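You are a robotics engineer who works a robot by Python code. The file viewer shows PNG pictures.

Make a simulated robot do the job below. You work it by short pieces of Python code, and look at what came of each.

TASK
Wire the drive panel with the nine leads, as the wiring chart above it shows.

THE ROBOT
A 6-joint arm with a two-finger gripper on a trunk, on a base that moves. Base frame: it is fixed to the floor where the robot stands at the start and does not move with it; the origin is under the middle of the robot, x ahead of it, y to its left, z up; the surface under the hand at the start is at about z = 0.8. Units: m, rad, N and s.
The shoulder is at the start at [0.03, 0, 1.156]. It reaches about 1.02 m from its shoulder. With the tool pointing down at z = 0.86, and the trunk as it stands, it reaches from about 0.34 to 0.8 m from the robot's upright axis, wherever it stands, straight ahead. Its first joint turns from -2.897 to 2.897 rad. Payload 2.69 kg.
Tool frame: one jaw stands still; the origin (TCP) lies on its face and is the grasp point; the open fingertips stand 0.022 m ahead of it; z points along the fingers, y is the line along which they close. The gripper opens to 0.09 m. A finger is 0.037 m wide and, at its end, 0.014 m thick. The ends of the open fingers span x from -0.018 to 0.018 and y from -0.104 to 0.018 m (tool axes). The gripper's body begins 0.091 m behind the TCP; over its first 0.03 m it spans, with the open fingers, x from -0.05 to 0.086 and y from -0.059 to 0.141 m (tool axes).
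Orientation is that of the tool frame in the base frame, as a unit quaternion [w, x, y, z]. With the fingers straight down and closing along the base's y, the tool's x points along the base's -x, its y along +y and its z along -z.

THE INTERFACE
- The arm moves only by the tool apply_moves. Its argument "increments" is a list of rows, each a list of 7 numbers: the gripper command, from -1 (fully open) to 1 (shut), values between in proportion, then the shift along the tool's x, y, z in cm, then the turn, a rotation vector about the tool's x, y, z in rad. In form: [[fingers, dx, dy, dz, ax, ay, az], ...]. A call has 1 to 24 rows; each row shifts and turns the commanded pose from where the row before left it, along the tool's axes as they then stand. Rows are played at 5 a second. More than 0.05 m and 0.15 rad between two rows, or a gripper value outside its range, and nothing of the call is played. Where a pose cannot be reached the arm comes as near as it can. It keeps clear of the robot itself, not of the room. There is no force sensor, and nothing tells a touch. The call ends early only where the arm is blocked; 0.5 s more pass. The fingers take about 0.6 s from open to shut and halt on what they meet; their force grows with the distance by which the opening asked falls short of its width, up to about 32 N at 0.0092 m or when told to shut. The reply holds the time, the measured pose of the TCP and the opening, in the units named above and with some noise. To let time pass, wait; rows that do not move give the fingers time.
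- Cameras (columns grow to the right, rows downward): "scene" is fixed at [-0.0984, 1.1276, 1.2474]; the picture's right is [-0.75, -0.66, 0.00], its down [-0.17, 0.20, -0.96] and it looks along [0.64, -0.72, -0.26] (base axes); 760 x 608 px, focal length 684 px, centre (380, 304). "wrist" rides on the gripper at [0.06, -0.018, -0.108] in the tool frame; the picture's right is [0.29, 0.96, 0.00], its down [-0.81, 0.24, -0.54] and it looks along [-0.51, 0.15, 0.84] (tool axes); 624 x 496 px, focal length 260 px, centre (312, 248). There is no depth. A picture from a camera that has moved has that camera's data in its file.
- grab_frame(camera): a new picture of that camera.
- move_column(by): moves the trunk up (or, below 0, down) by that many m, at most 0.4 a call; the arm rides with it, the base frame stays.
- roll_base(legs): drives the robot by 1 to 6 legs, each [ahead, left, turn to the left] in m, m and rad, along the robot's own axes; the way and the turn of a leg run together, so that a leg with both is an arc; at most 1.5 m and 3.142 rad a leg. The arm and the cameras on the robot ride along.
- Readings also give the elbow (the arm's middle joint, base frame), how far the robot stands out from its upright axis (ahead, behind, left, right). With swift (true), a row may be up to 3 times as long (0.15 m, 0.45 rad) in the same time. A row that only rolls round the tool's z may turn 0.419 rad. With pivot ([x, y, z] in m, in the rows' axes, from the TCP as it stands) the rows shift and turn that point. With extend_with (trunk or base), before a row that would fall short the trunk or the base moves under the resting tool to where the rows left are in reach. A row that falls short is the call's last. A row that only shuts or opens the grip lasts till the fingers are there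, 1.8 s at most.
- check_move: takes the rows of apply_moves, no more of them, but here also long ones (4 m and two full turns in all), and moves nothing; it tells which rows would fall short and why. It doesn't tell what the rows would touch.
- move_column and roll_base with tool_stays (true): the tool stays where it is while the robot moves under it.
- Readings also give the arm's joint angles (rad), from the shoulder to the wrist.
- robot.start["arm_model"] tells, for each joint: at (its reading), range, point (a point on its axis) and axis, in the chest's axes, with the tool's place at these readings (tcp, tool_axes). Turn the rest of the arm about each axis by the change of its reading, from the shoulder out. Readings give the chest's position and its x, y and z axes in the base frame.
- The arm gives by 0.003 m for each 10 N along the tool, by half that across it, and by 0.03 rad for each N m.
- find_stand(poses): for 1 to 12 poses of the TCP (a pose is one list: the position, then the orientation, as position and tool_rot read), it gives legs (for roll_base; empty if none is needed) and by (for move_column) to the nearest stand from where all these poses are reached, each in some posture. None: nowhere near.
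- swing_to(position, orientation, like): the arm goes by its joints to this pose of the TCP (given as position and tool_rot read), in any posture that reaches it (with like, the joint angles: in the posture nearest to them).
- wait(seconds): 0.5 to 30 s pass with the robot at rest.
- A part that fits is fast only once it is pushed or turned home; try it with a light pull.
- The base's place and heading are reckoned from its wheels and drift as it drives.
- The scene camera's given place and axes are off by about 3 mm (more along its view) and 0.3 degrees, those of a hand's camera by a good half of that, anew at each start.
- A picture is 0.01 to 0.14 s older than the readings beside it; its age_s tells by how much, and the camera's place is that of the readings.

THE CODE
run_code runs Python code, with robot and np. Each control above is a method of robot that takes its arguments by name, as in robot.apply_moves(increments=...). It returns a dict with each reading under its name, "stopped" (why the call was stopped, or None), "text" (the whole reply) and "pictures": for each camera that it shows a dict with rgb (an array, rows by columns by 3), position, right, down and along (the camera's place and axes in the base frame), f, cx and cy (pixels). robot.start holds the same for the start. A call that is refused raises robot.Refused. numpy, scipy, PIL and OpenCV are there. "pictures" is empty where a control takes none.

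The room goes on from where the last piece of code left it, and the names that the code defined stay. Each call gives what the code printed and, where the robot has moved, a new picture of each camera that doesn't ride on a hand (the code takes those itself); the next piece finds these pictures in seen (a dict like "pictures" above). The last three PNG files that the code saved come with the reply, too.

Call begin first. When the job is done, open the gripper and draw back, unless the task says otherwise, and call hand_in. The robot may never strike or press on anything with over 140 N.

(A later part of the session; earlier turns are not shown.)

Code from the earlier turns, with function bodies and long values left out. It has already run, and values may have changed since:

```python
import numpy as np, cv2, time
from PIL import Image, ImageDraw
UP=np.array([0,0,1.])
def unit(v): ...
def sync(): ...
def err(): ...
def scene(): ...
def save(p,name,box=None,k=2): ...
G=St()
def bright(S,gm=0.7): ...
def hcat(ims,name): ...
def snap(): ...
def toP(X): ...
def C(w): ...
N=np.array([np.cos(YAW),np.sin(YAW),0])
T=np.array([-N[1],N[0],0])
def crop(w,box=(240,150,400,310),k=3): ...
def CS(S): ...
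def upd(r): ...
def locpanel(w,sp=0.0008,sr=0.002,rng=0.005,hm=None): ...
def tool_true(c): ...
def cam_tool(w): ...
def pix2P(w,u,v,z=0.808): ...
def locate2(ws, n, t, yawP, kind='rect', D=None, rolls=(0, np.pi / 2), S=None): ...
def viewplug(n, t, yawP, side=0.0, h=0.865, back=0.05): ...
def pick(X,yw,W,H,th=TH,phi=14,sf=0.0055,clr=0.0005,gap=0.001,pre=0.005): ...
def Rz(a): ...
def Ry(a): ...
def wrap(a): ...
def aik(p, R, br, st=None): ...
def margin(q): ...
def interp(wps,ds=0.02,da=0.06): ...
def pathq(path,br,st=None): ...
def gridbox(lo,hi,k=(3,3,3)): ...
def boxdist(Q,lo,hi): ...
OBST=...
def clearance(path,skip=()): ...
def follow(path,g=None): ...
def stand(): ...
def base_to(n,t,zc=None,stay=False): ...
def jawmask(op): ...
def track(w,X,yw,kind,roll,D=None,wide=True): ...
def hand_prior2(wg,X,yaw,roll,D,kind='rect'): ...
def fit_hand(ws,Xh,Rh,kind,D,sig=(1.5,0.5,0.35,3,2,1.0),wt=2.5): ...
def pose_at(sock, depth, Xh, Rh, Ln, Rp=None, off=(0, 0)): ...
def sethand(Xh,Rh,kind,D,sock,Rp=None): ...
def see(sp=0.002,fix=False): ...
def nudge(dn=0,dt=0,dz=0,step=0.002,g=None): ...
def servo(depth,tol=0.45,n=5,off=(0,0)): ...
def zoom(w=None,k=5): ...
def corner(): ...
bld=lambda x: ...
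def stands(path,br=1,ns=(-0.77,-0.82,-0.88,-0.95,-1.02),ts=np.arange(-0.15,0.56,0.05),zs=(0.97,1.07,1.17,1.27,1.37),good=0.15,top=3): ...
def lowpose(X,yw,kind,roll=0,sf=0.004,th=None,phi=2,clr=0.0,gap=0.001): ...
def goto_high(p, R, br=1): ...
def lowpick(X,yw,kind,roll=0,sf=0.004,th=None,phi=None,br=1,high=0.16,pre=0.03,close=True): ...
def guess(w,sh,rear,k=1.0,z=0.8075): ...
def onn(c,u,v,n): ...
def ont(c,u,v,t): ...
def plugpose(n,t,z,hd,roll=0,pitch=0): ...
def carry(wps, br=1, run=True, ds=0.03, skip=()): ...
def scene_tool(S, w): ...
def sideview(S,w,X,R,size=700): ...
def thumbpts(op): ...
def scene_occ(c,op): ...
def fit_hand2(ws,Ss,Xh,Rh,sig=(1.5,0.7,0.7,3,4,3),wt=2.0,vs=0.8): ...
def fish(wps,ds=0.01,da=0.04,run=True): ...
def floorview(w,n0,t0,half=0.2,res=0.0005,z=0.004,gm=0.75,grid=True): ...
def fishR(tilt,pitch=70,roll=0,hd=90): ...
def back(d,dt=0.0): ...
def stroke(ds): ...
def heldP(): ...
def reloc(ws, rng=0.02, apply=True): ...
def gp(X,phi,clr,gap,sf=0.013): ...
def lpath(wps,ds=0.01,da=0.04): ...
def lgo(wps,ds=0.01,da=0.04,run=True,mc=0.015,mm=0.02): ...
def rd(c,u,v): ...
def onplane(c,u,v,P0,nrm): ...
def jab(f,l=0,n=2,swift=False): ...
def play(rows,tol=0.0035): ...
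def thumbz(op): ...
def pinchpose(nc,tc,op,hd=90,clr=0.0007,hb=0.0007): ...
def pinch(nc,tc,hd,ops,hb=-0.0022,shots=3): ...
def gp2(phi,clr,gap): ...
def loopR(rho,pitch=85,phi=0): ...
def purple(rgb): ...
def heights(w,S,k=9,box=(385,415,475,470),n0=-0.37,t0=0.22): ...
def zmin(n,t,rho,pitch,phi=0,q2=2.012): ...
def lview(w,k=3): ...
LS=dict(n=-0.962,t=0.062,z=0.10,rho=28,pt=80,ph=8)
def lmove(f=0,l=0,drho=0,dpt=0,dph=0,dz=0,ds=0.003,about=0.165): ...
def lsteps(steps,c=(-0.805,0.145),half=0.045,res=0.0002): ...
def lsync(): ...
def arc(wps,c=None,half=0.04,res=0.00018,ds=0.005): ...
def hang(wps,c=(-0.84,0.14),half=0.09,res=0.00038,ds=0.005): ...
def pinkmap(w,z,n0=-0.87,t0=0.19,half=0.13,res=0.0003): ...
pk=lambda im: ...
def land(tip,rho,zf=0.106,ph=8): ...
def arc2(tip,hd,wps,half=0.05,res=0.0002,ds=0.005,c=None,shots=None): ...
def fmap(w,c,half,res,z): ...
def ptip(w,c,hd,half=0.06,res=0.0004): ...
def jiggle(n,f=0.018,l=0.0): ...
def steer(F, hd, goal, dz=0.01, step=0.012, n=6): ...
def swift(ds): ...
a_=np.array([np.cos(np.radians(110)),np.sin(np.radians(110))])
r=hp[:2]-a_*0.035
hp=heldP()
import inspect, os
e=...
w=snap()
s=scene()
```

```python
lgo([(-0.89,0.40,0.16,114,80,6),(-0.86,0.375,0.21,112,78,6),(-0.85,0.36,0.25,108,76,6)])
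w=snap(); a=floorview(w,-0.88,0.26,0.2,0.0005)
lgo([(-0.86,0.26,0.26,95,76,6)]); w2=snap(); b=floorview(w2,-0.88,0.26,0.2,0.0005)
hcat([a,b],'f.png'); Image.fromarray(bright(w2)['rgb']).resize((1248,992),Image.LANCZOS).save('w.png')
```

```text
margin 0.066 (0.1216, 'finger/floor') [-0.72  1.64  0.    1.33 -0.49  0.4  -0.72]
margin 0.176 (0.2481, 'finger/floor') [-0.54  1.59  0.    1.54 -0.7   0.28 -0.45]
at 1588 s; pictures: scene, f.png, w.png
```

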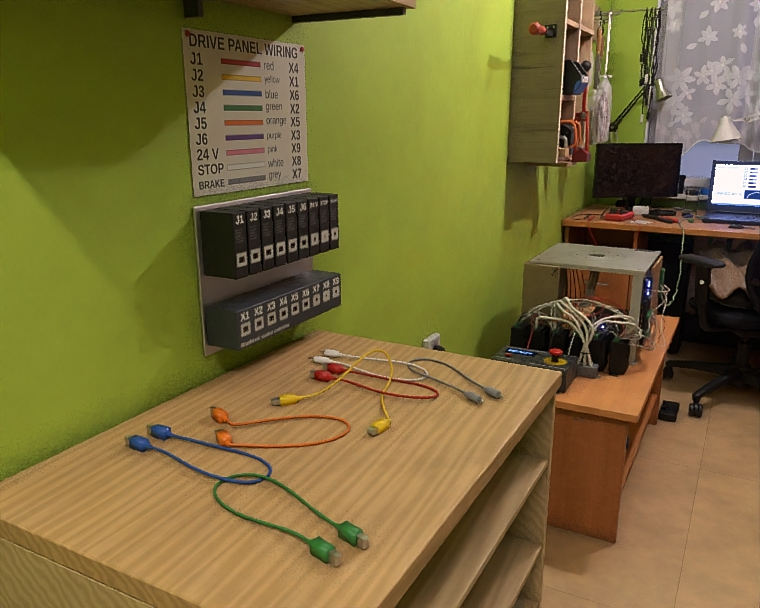

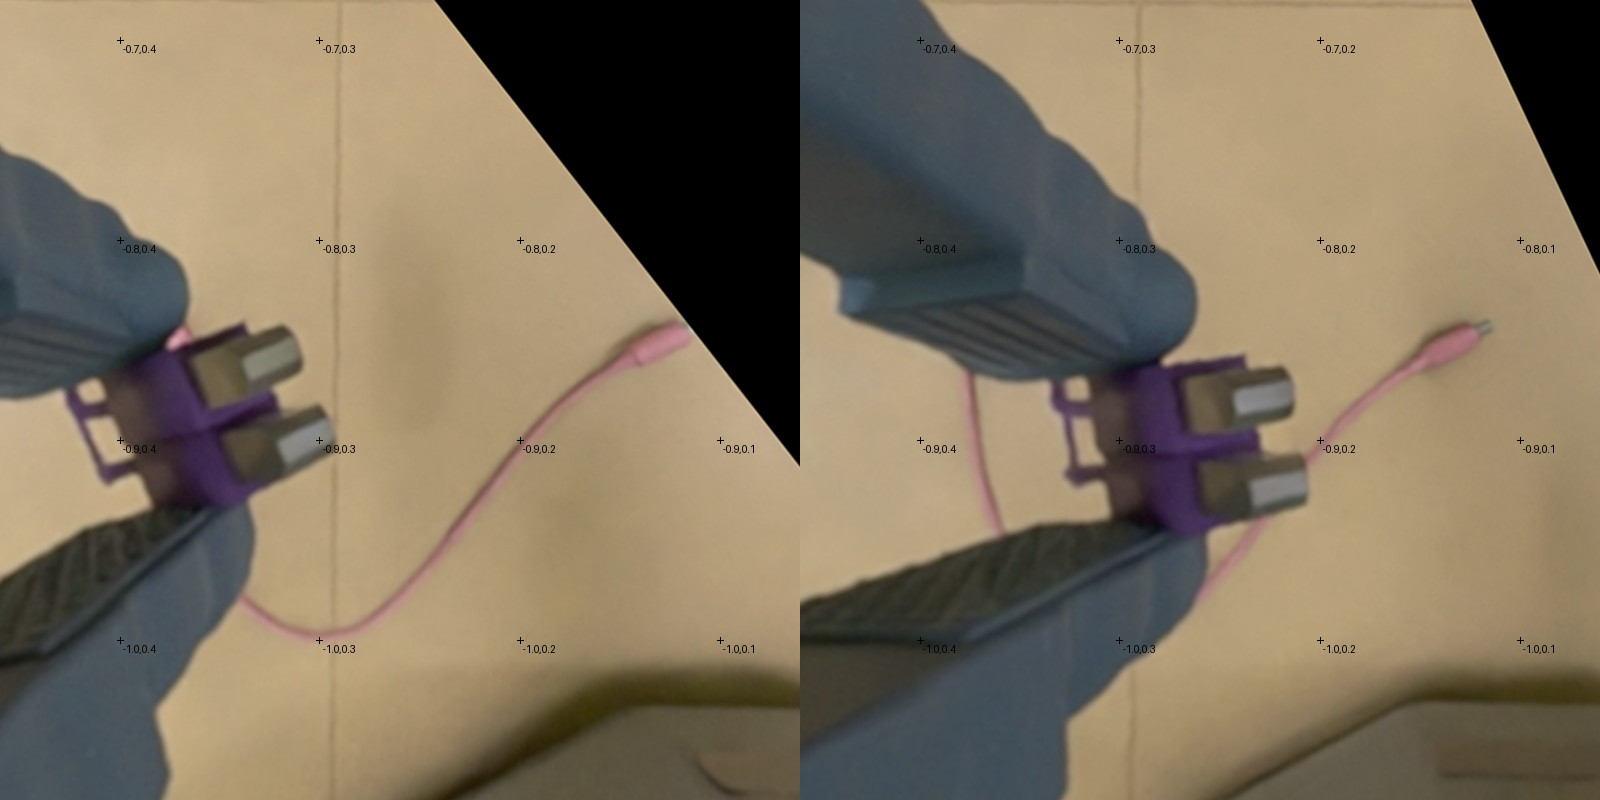

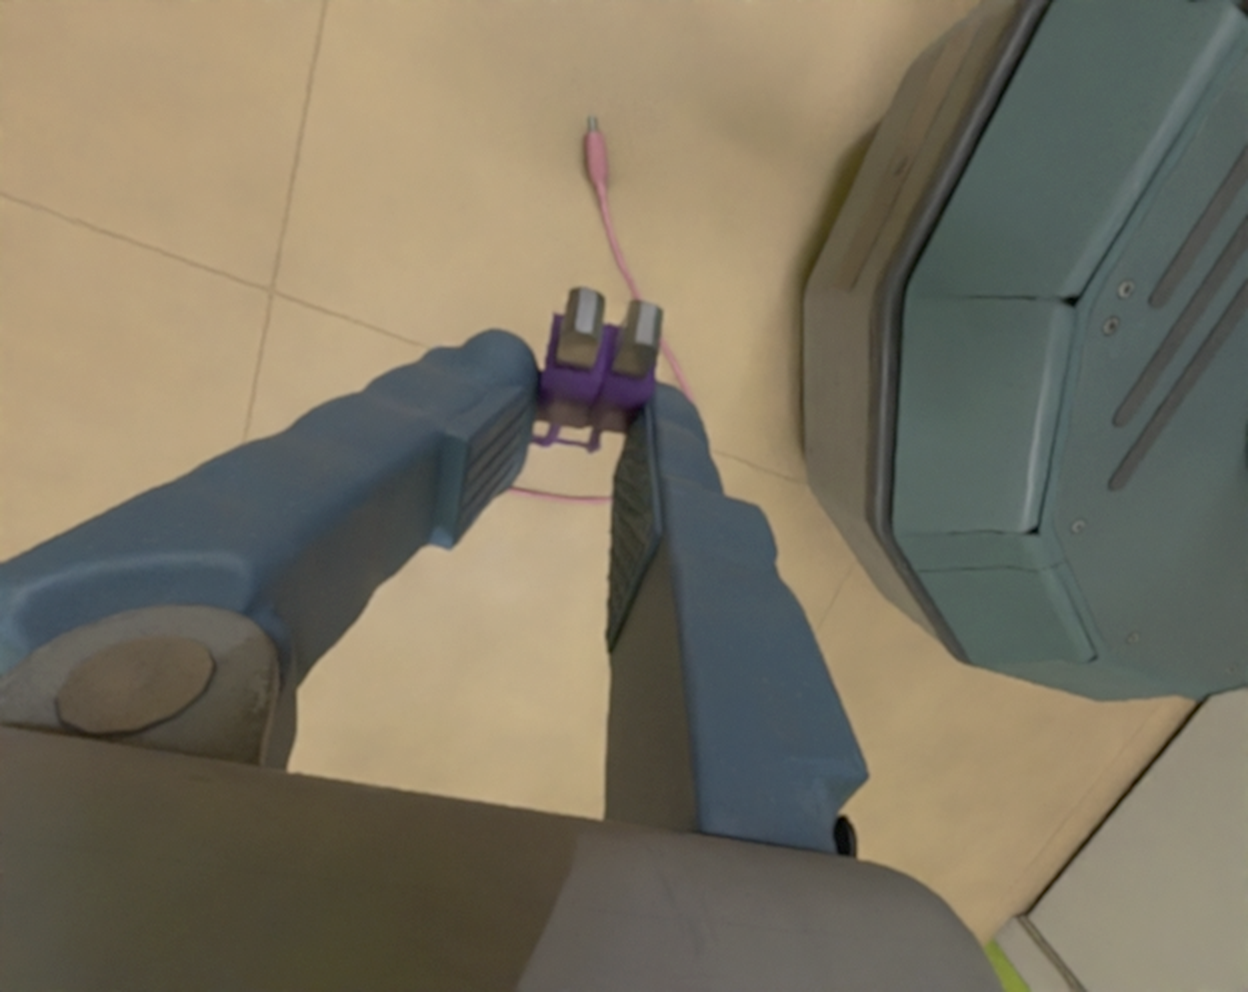

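```python
for r in [(-0.93,-0.02),(-0.90,0.07),(-0.86,0.17)]: print(r,zmin(r[0],r[1],66,80,8))
land((-0.878,0.135),66); w=snap()
floorview(w,-0.87,0.17,0.12,0.0003).save('f.png'); Image.fromarray(bright(w)['rgb']).resize((1248,992),Image.LANCZOS).save('w.png')
```

```text
(-0.93, -0.02) (0.092, array([ 0.22,  2.01,  0.  ,  1.2 , -0.99,  0.17, -0.41]))
(-0.9, 0.07) (0.093, array([-0.03,  2.01,  0.  ,  1.15, -0.51,  0.2 , -0.64]))
(-0.86, 0.17) (0.101, array([-0.26,  2.01,  0.  ,  1.  , -0.16,  0.34, -0.77]))
margin 0.074 (0.2136, 'finger/floor') [-0.03  1.7   0.    1.61 -1.2   0.17  0.06]
margin 0.053 (0.106, 'finger/floor') [ 0.22  1.97  0.    1.29 -1.26  0.15 -0.13]
at 1599 s; pictures: scene, f.png, w.png
```

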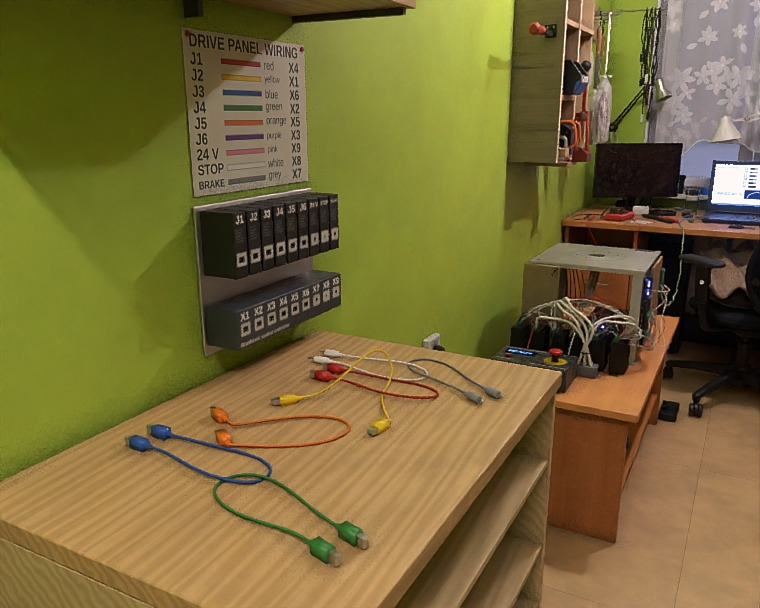

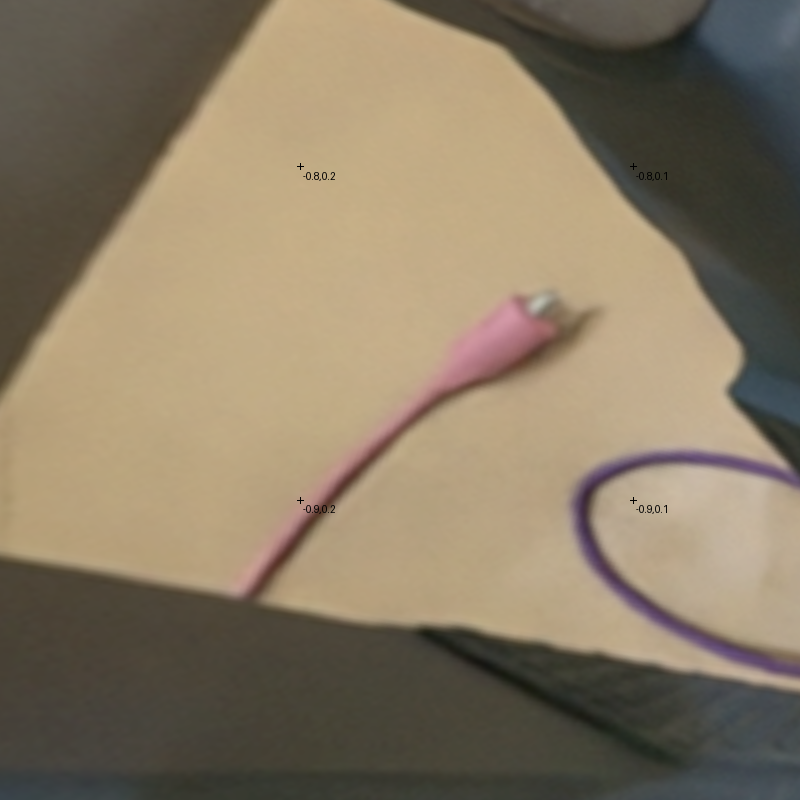

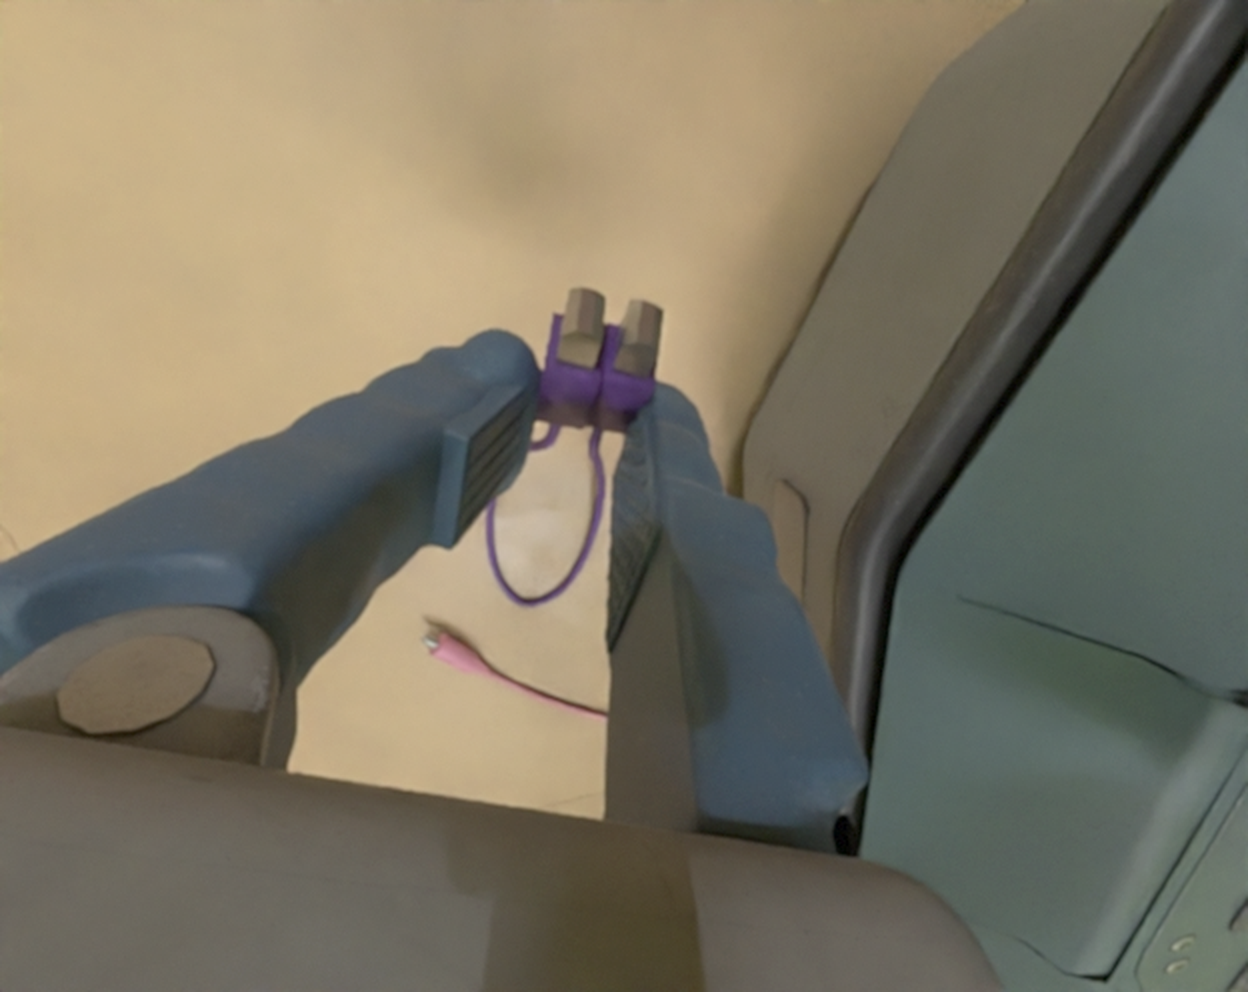

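```python
wa=w; wb=w2
hcat([crop(wa,(195,295,265,350),10),crop(wb,(262,50,332,105),10)],'w.png')
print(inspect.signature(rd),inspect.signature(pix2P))
hcat([floorview(x,-0.85,0.14,0.04,0.00016,z=zz,grid=False) for x,zz in [(wa,0.0065),(wb,0.0065),(wa,0.018),(wb,0.018)]],'f.png')
```

```text
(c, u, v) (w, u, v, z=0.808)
at 1599 s; pictures: w.png, f.png
```

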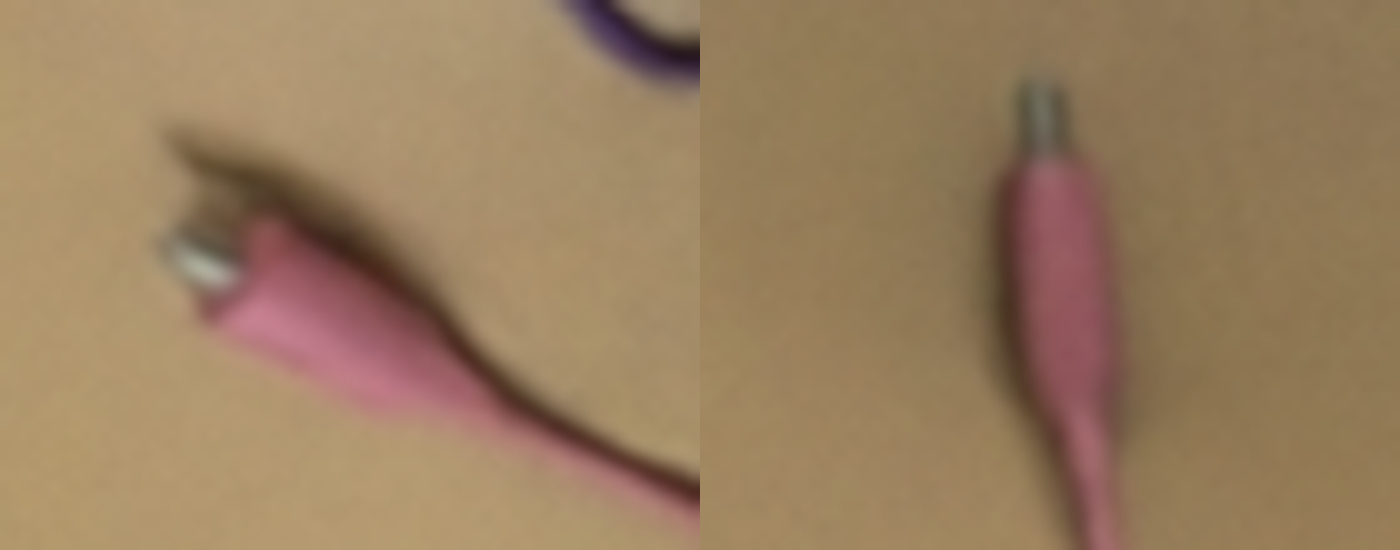

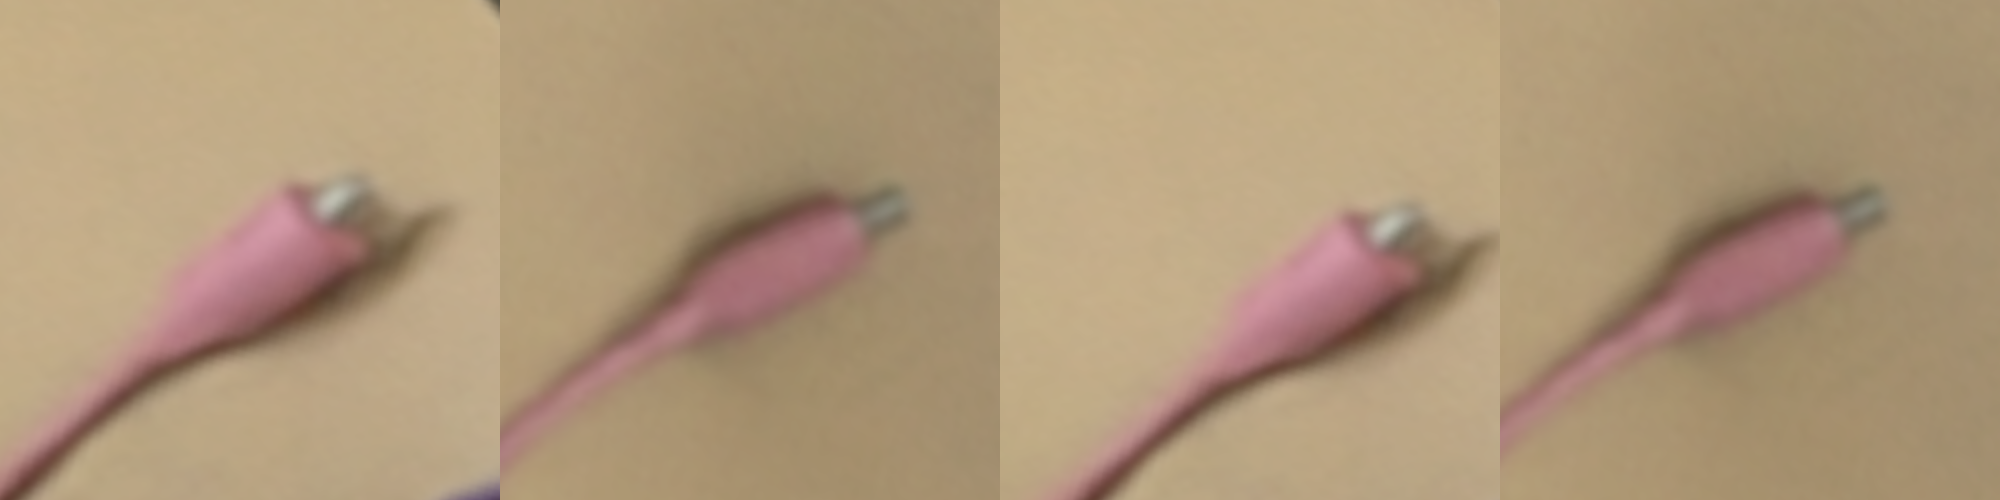

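```python
def rdirs(d):
    a=np.array([np.cos(np.radians(d)),np.sin(np.radians(d))]); return a,np.array([-a[1],a[0]])
lgo([(-0.925,0.02,0.15,66,78,8),(-0.915,0.05,0.225,66,76,8),(-0.85,0.03,0.235,90,76,6),(-0.78,0.05,0.225,115,78,6)],ds=0.012,da=0.05)
fs=[]
for wp in [(-0.78,0.05,0.20,115,80,6),(-0.795,0.085,0.19,115,82,6),(-0.815,0.125,0.175,115,84,6)]:
    lgo([wp],ds=0.008); w=snap(); fs.append(floorview(w,-0.84,0.12,0.1,0.00033))
hcat(fs,'f.png'); Image.fromarray(bright(w)['rgb']).resize((1248,992),Image.LANCZOS).save('w.png')
```

```text
margin 0.053 (0.106, 'finger/floor') [-0.04  1.67  0.    1.44 -1.42  0.24 -0.58]
margin 0.114 (0.1996, 'finger/floor') [-0.02  1.73  0.    1.36 -1.24  0.21 -0.78]
margin 0.084 (0.1903, 'finger/floor') [-0.08  1.75  0.    1.36 -1.16  0.18 -0.79]
margin 0.050 (0.176, 'finger/floor') [-0.15  1.78  0.    1.35 -1.07  0.15 -0.81]
at 1615 s; pictures: scene, f.png, w.png
```

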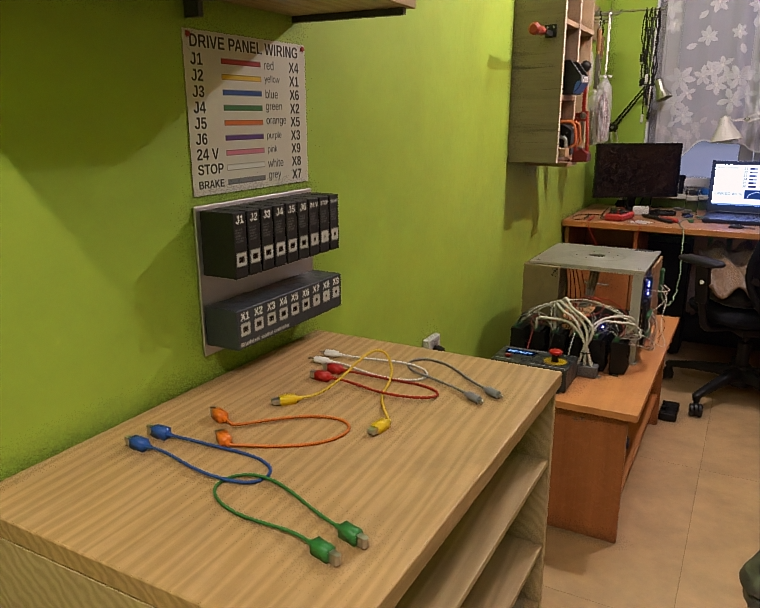

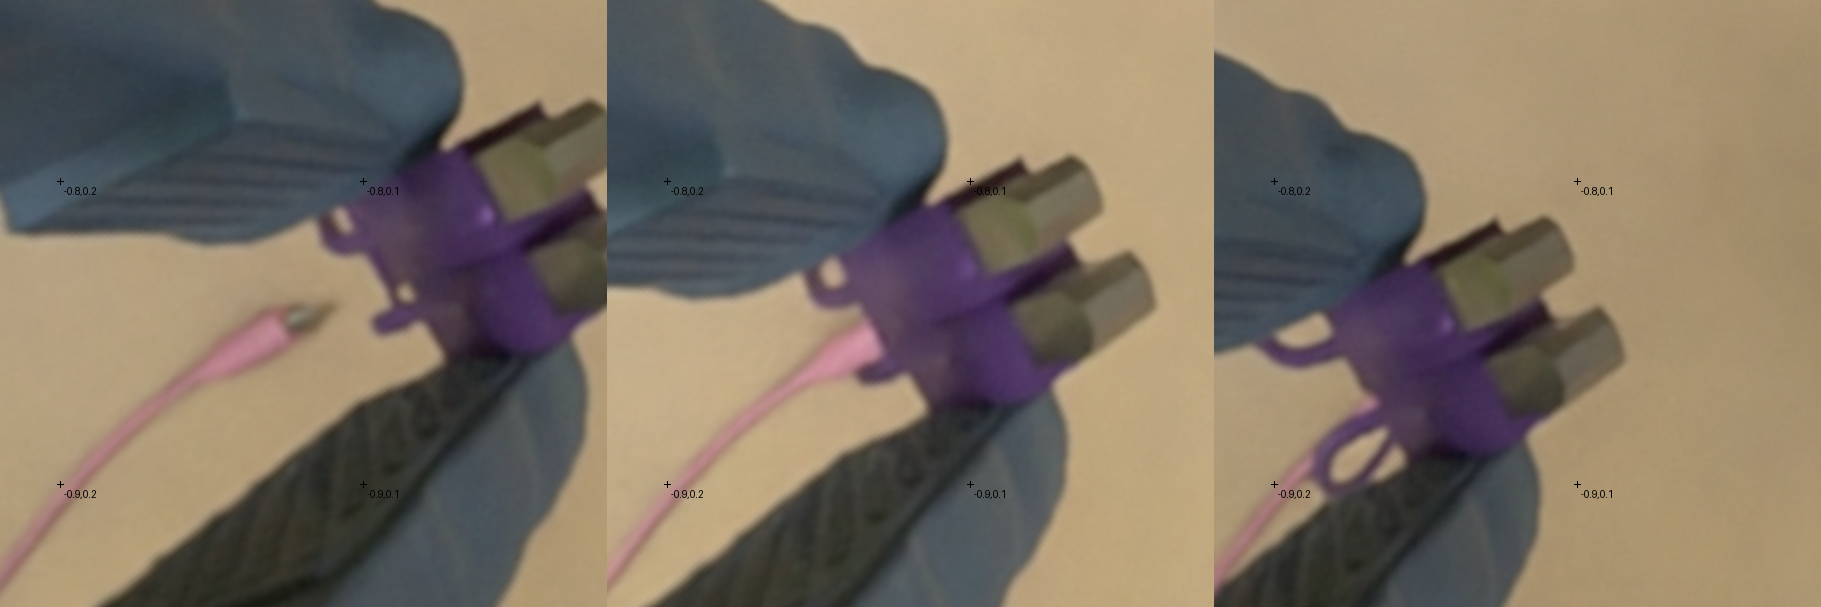

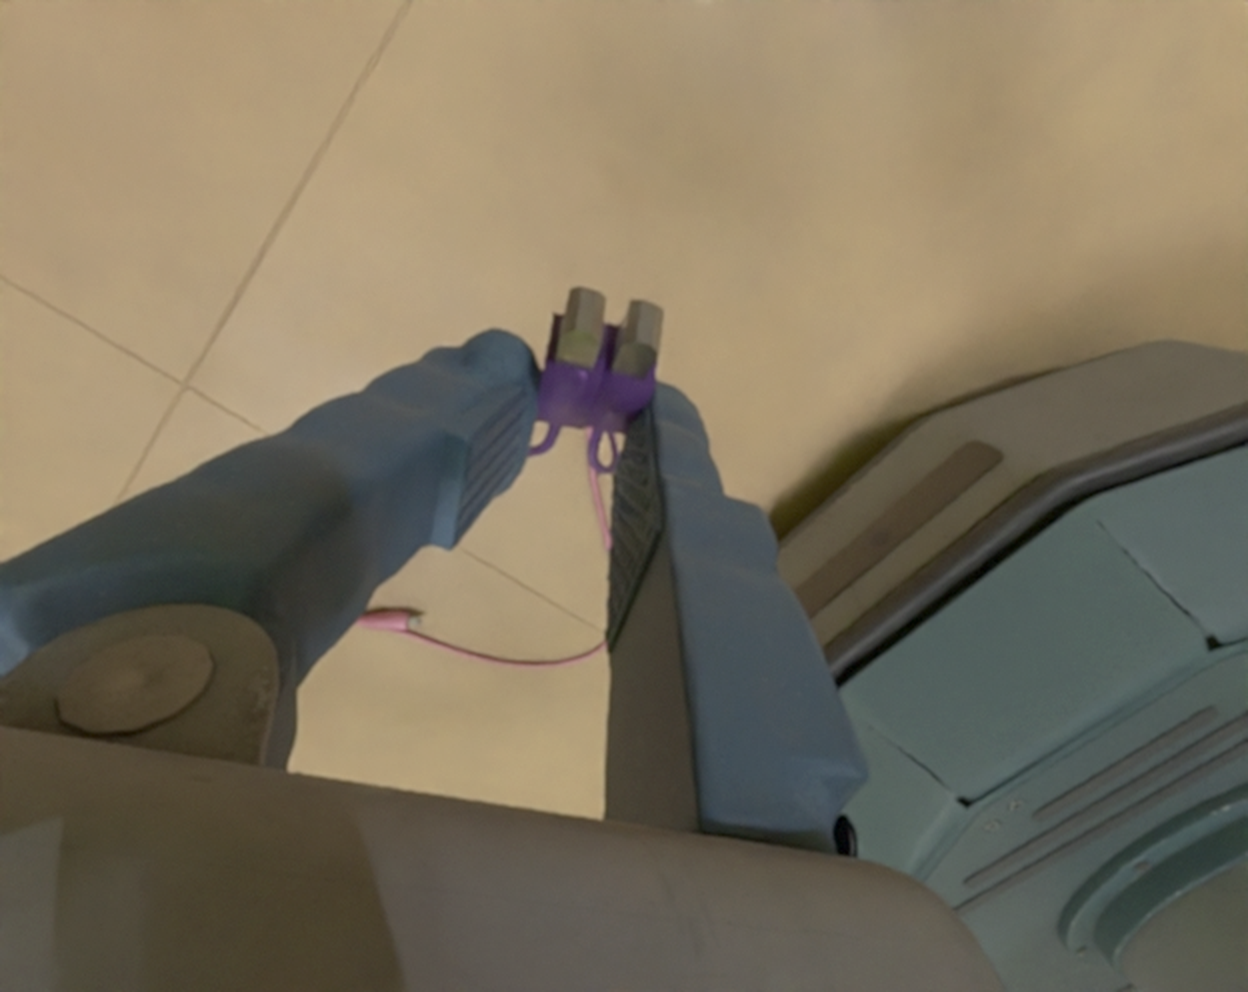

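```python
fs=[]
for wp in [(-0.835,0.16,0.16,115,82,6),(-0.85,0.185,0.14,115,80,6),(-0.862,0.205,0.12,115,78,6)]:
    lgo([wp],ds=0.006); w=snap(); fs.append(floorview(w,-0.84,0.12,0.06,0.0002))
hcat(fs,'f.png'); save(w,'w.png',(170,0,420,260),3.5)
```

```text
margin 0.050 (0.1603, 'finger/floor') [-0.26  1.82  0.    1.34 -1.25  0.17 -0.52]
margin 0.068 (0.1396, 'finger/floor') [-0.35  1.88  0.    1.28 -1.22  0.2  -0.46]
margin 0.097 (0.1189, 'finger/floor') [-0.43  1.94  0.    1.2  -1.14  0.23 -0.46]
at 1625 s; pictures: scene, f.png, w.png
```

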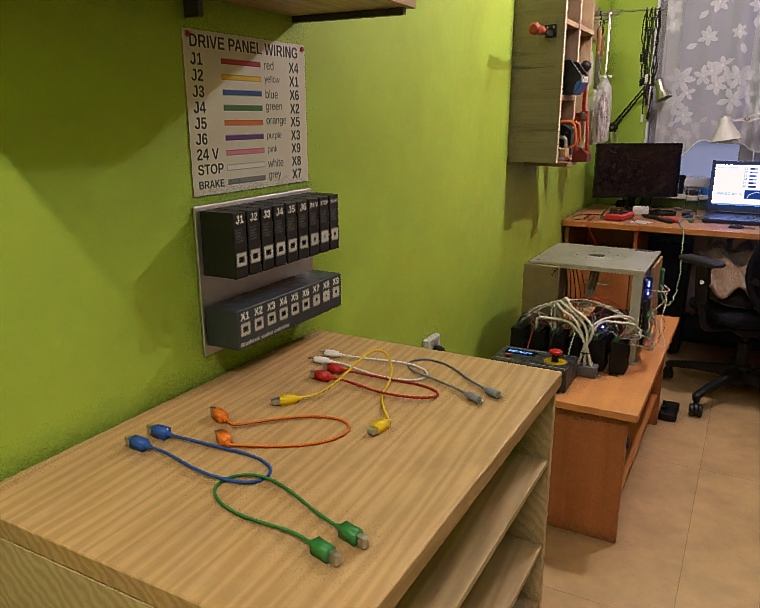

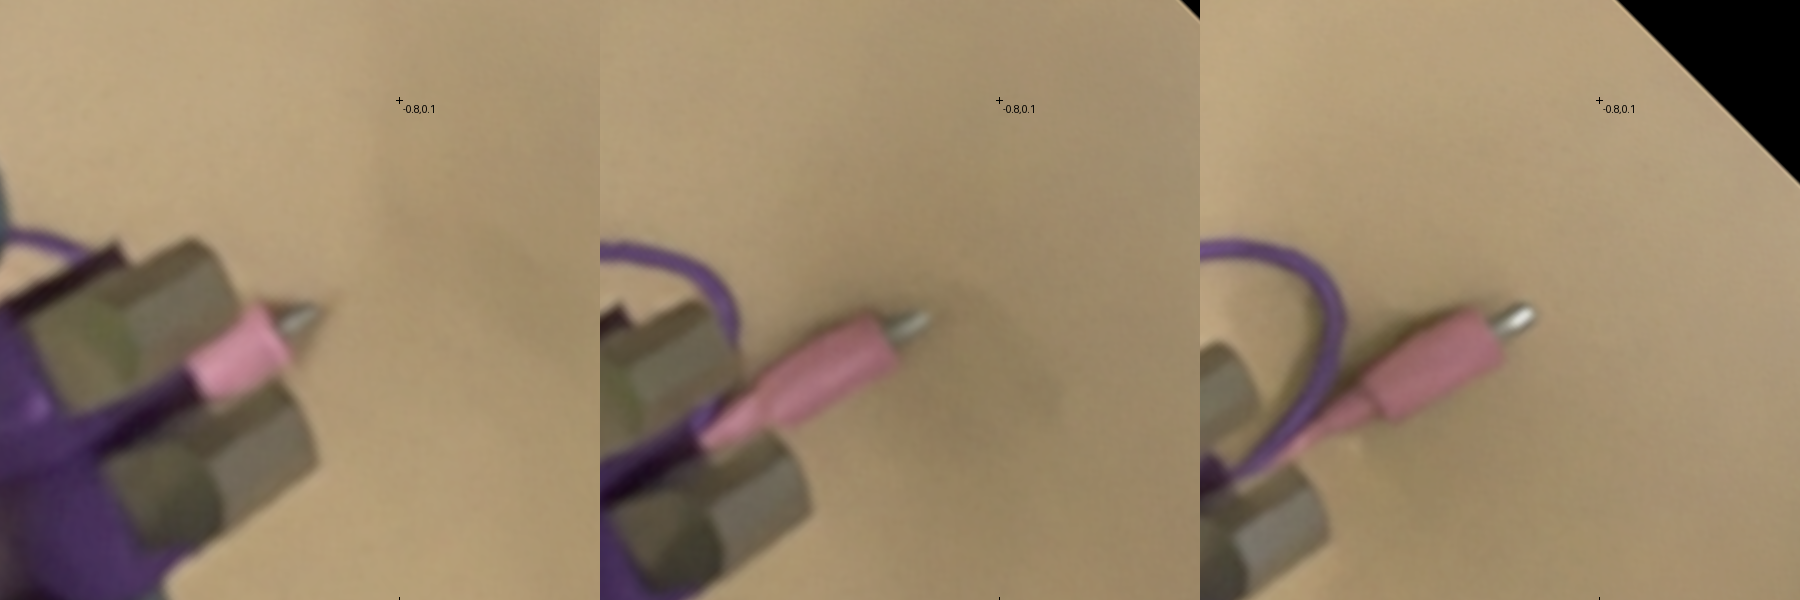

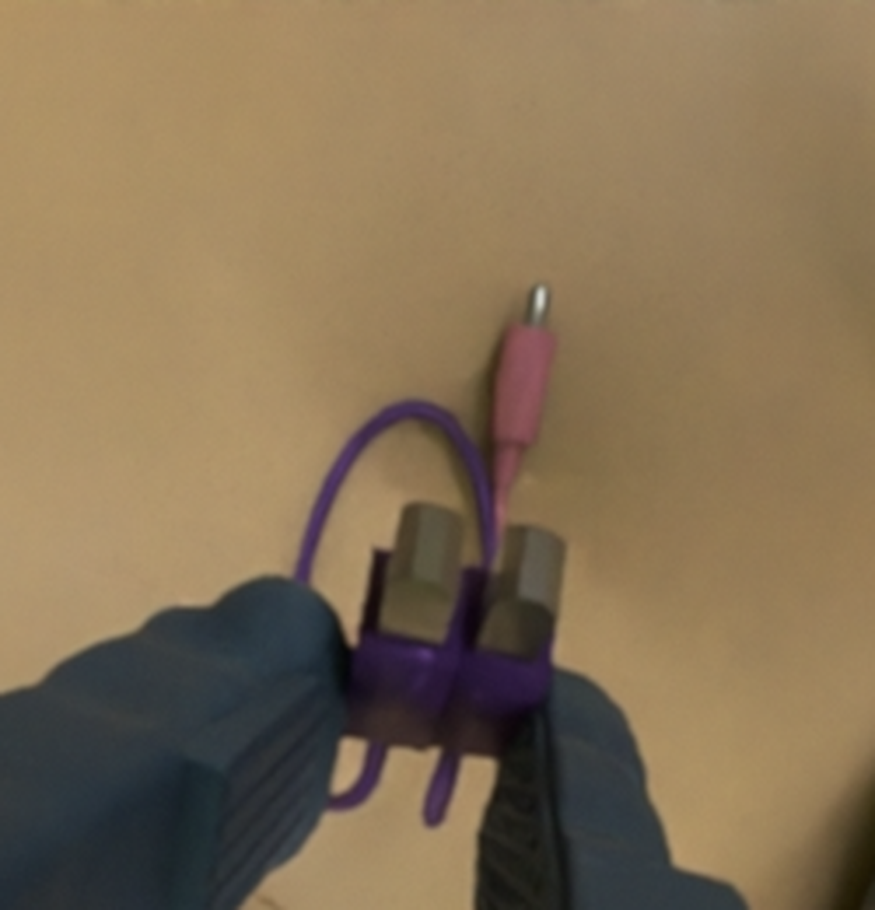

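```python
def tri(obs):
    A=np.zeros((3,3)); b=np.zeros(3); L=[]
    for w_,u,v in obs:
        c=C(w_); d=unit(rd(c,u,v)); o=np.array(c['position']); M=np.eye(3)-np.outer(d,d); A+=M; b+=M@o; L.append((o,M))
    X=np.linalg.solve(A,b); return toP(X),[round(float(np.linalg.norm(M@(X-o)))*1000,1) for o,M in L]
wc=w
hcat([crop(wa,(195,295,265,350),10),crop(wc,(285,75,355,155),10)],'w.png')
print(toP(np.array(C(wa)['position'])),toP(np.array(C(wb)['position'])),toP(np.array(C(wc)['position'])))
print(tri([(wa,212.3,319),(wb,295.5,57.3),(wc,170+541/3.5-.5,284/3.5-.5)]))
print(tri([(wa,218.5,321.5),(wb,296,65.5),(wc,170+536/3.5-.5,330/3.5-.5)]))
print(tri([(wa,235.5,331),(wb,297.5,88),(wc,170+514/3.5-.5,440/3.5-.5)]))
```

```text
[-0.9339 -0.0596  0.2514] [-0.8384  0.2385  0.4054] [-0.8326  0.187   0.2649]
(array([-0.8413,  0.1165,  0.0132]), [1.1, 0.3, 0.8])
(array([-0.8458,  0.1237,  0.0105]), [0.8, 1.2, 0.6])
(array([-0.8577,  0.1455,  0.0061]), [1.4, 2.6, 1.4])
at 1625 s; pictures: w.png
```

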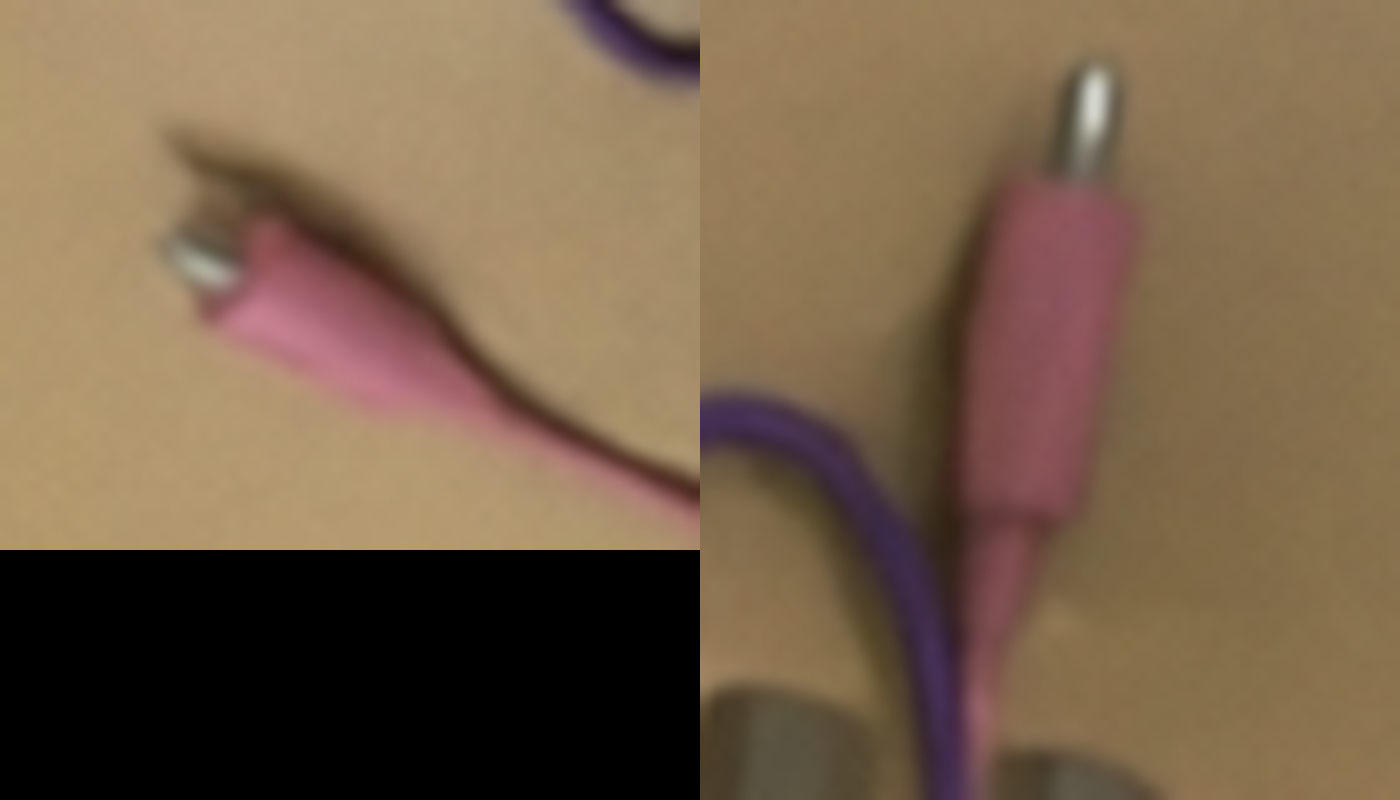

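```python
FB=np.array([-0.8458,0.1237]); hd=119.5; a,lf=rdirs(hd)
def W(f,l,z,pt=80,rho=None,ph=6):
    r=FB+a*f+lf*l; return (r[0],r[1],z,hd-4 if rho is None else rho,pt,ph)
lgo([(-0.85,0.20,0.17,115,80,6),(-0.83,0.17,0.235,115,80,6),W(-0.15,0,0.235,78)],ds=0.012,da=0.05)
lgo([W(-0.15,0,0.20),W(-0.11,0,0.19,82),W(-0.066,0,0.175,84),W(-0.026,0,0.16,82),W(0.003,0,0.14),W(0.026,0,0.12,78)],ds=0.008)
w=snap(); floorview(w,-0.84,0.12,0.06,0.00015).save('f.png'); save(w,'w.png',(170,0,420,260),3.5)
```

```text
margin 0.088 (0.1189, 'finger/floor') [ 0.09  1.65  0.    1.44 -1.43  0.23 -0.7 ]
margin 0.048 (0.1189, 'finger/floor') [-0.29  1.93  0.    1.26 -1.5   0.23 -0.24]
at 1641 s; pictures: scene, f.png, w.png
```

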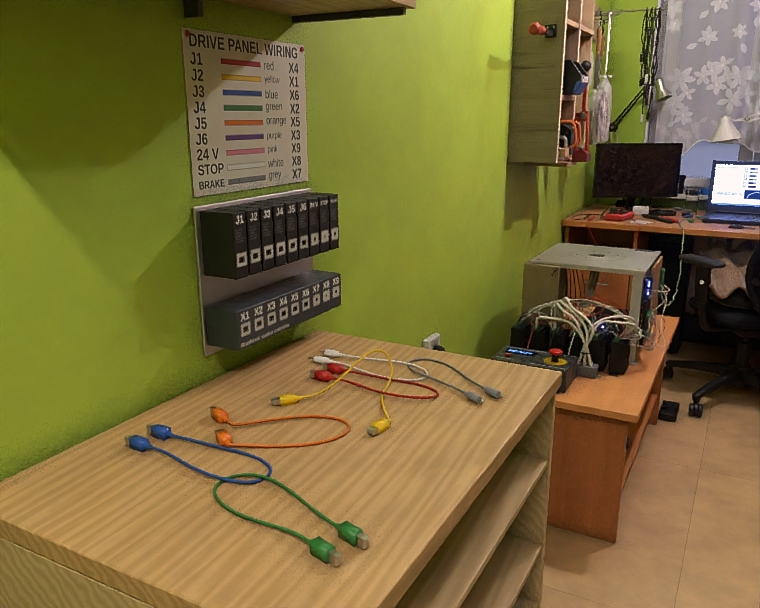

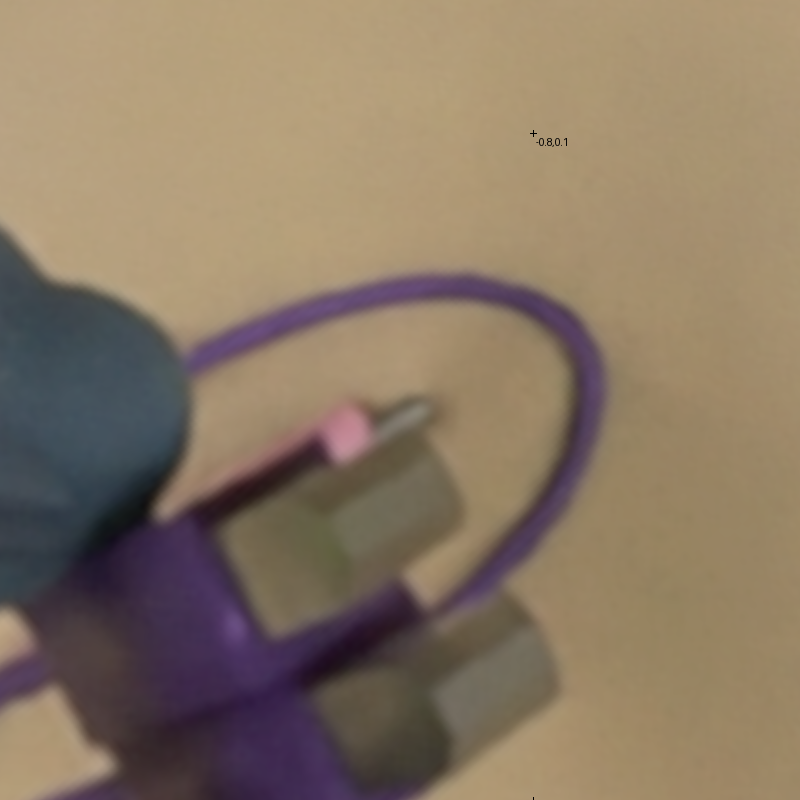

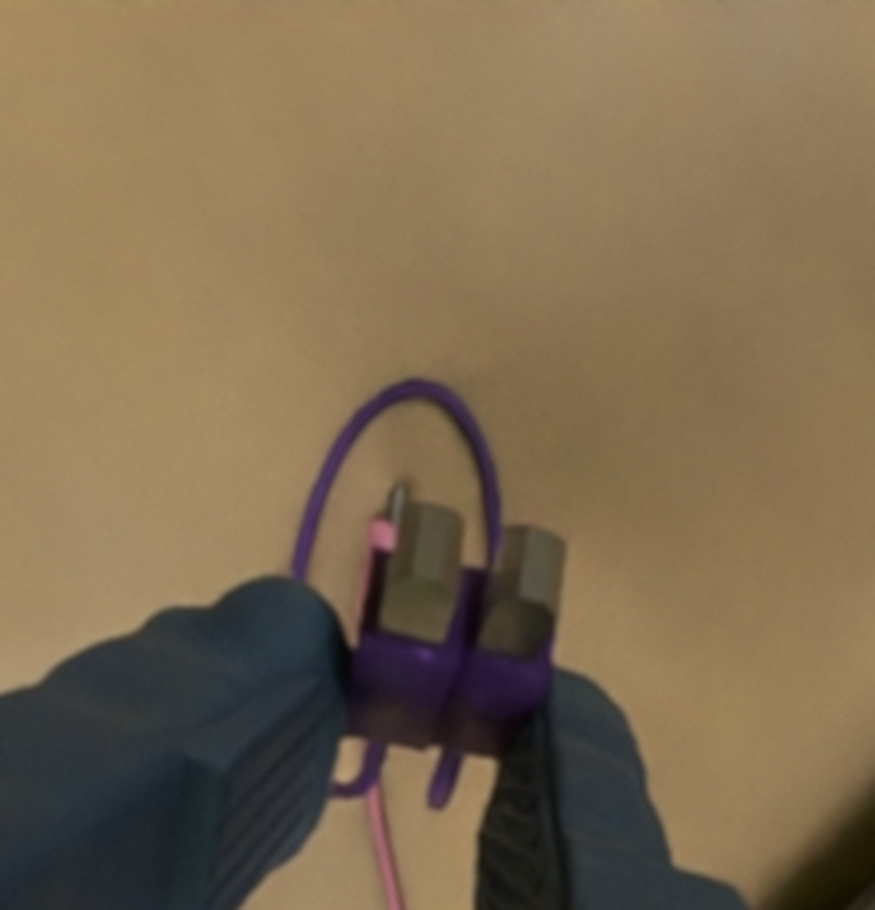

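```python
fs=[]
for f in [0.045,0.06,0.075,0.09]:
    lgo([W(f,0,0.115,78)],ds=0.004); w=snap(); fs.append(floorview(w,-0.85,0.13,0.045,0.00018,grid=False))
hcat(fs,'f.png'); save(w,'w.png',(170,0,420,260),3.5)
```

```text
margin 0.111 (0.1139, 'finger/floor') [-0.34  1.95  0.    1.25 -1.48  0.22 -0.22]
margin 0.111 (0.1139, 'finger/floor') [-0.38  1.95  0.    1.25 -1.47  0.22 -0.19]
margin 0.112 (0.1139, 'finger/floor') [-0.42  1.95  0.    1.26 -1.45  0.22 -0.17]
margin 0.112 (0.1139, 'finger/floor') [-0.46  1.95  0.    1.26 -1.43  0.21 -0.15]
at 1651 s; pictures: scene, f.png, w.png
```

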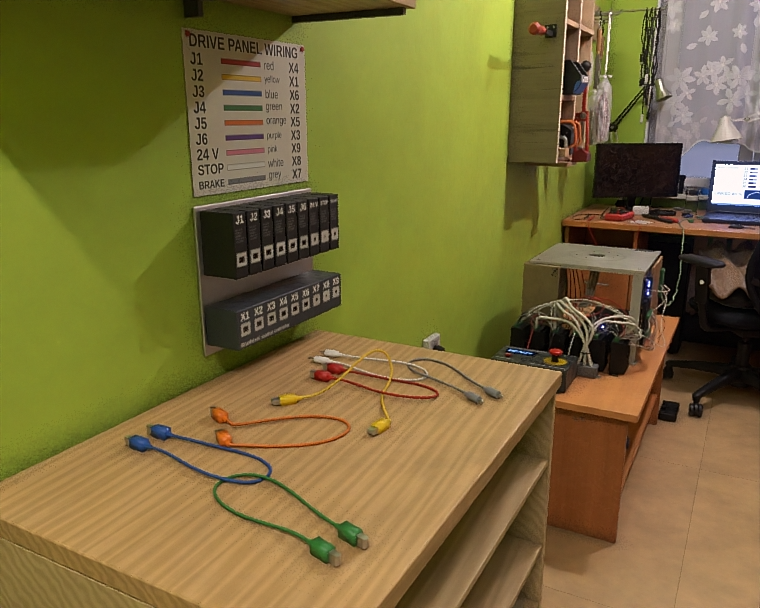

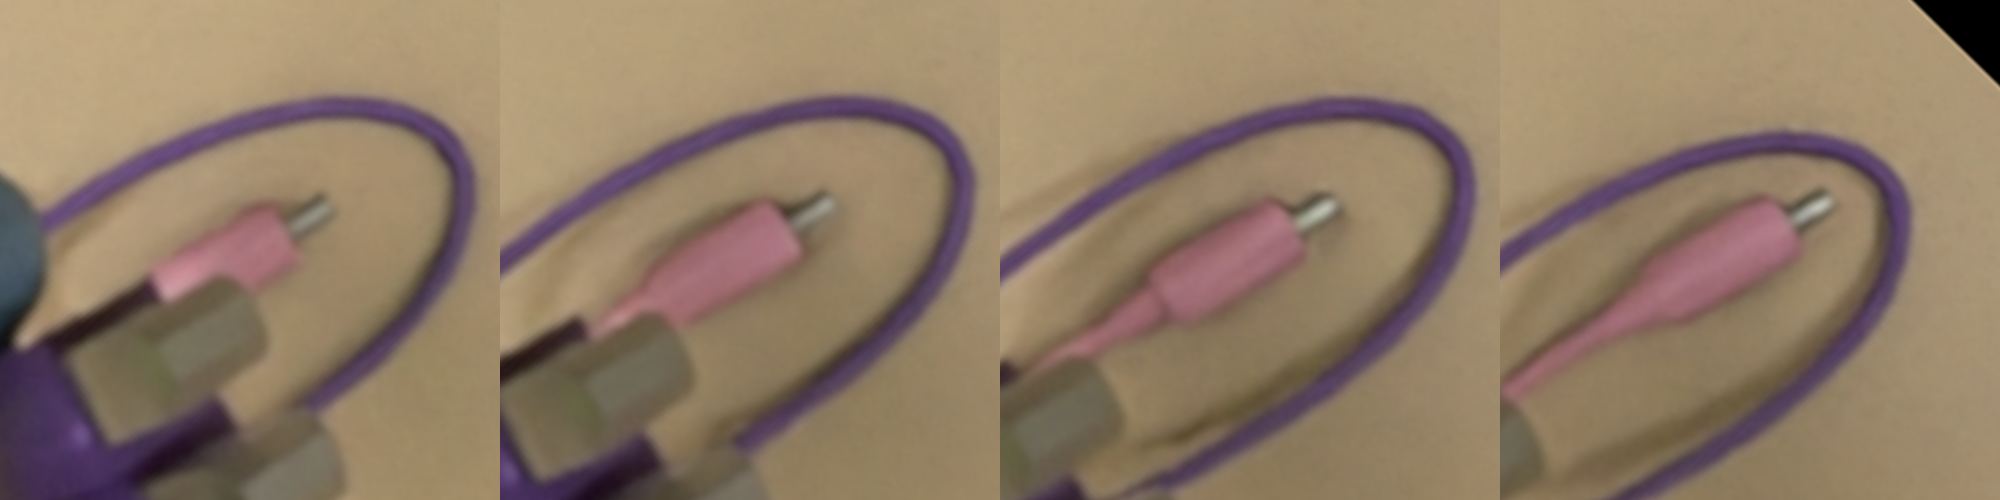

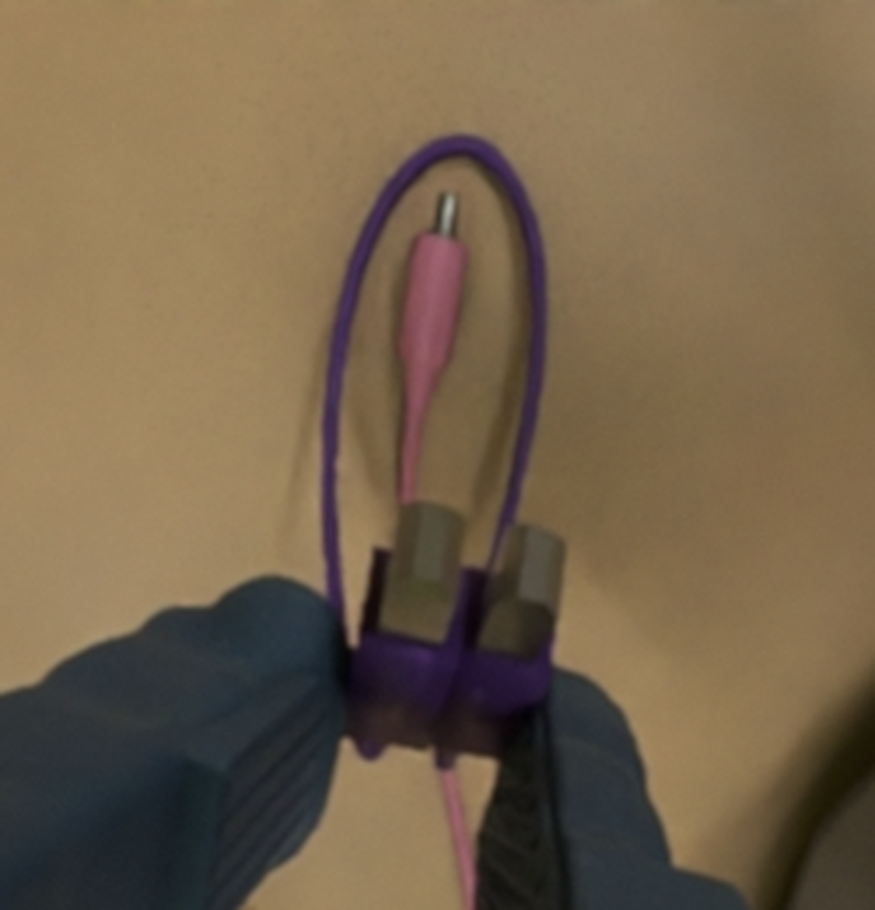

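```python
fs=[]
for f in [0.108,0.118,0.126,0.134]:
    x=W(f,0,0.1,76); z=zmin(x[0],x[1],x[3],76,6)[0]+0.001
    lgo([W(f,0,z,76)],ds=0.003); w=snap(); fs.append(floorview(w,-0.85,0.13,0.045,0.00018,grid=False)); print(z)
hcat(fs,'f.png'); save(w,'w.png',(170,0,420,260),3.5)
```

```text
margin 0.051 (0.0941, 'finger/floor') [-0.53  2.01  0.    1.17 -1.26  0.25 -0.25]
0.096
margin 0.051 (0.0941, 'finger/floor') [-0.56  2.01  0.    1.17 -1.23  0.25 -0.26]
0.096
margin 0.051 (0.0941, 'finger/floor') [-0.58  2.01  0.    1.17 -1.2   0.25 -0.26]
0.096
margin 0.051 (0.0941, 'finger/floor') [-0.6   2.01  0.    1.17 -1.18  0.25 -0.27]
0.096
at 1661 s; pictures: scene, f.png, w.png
```

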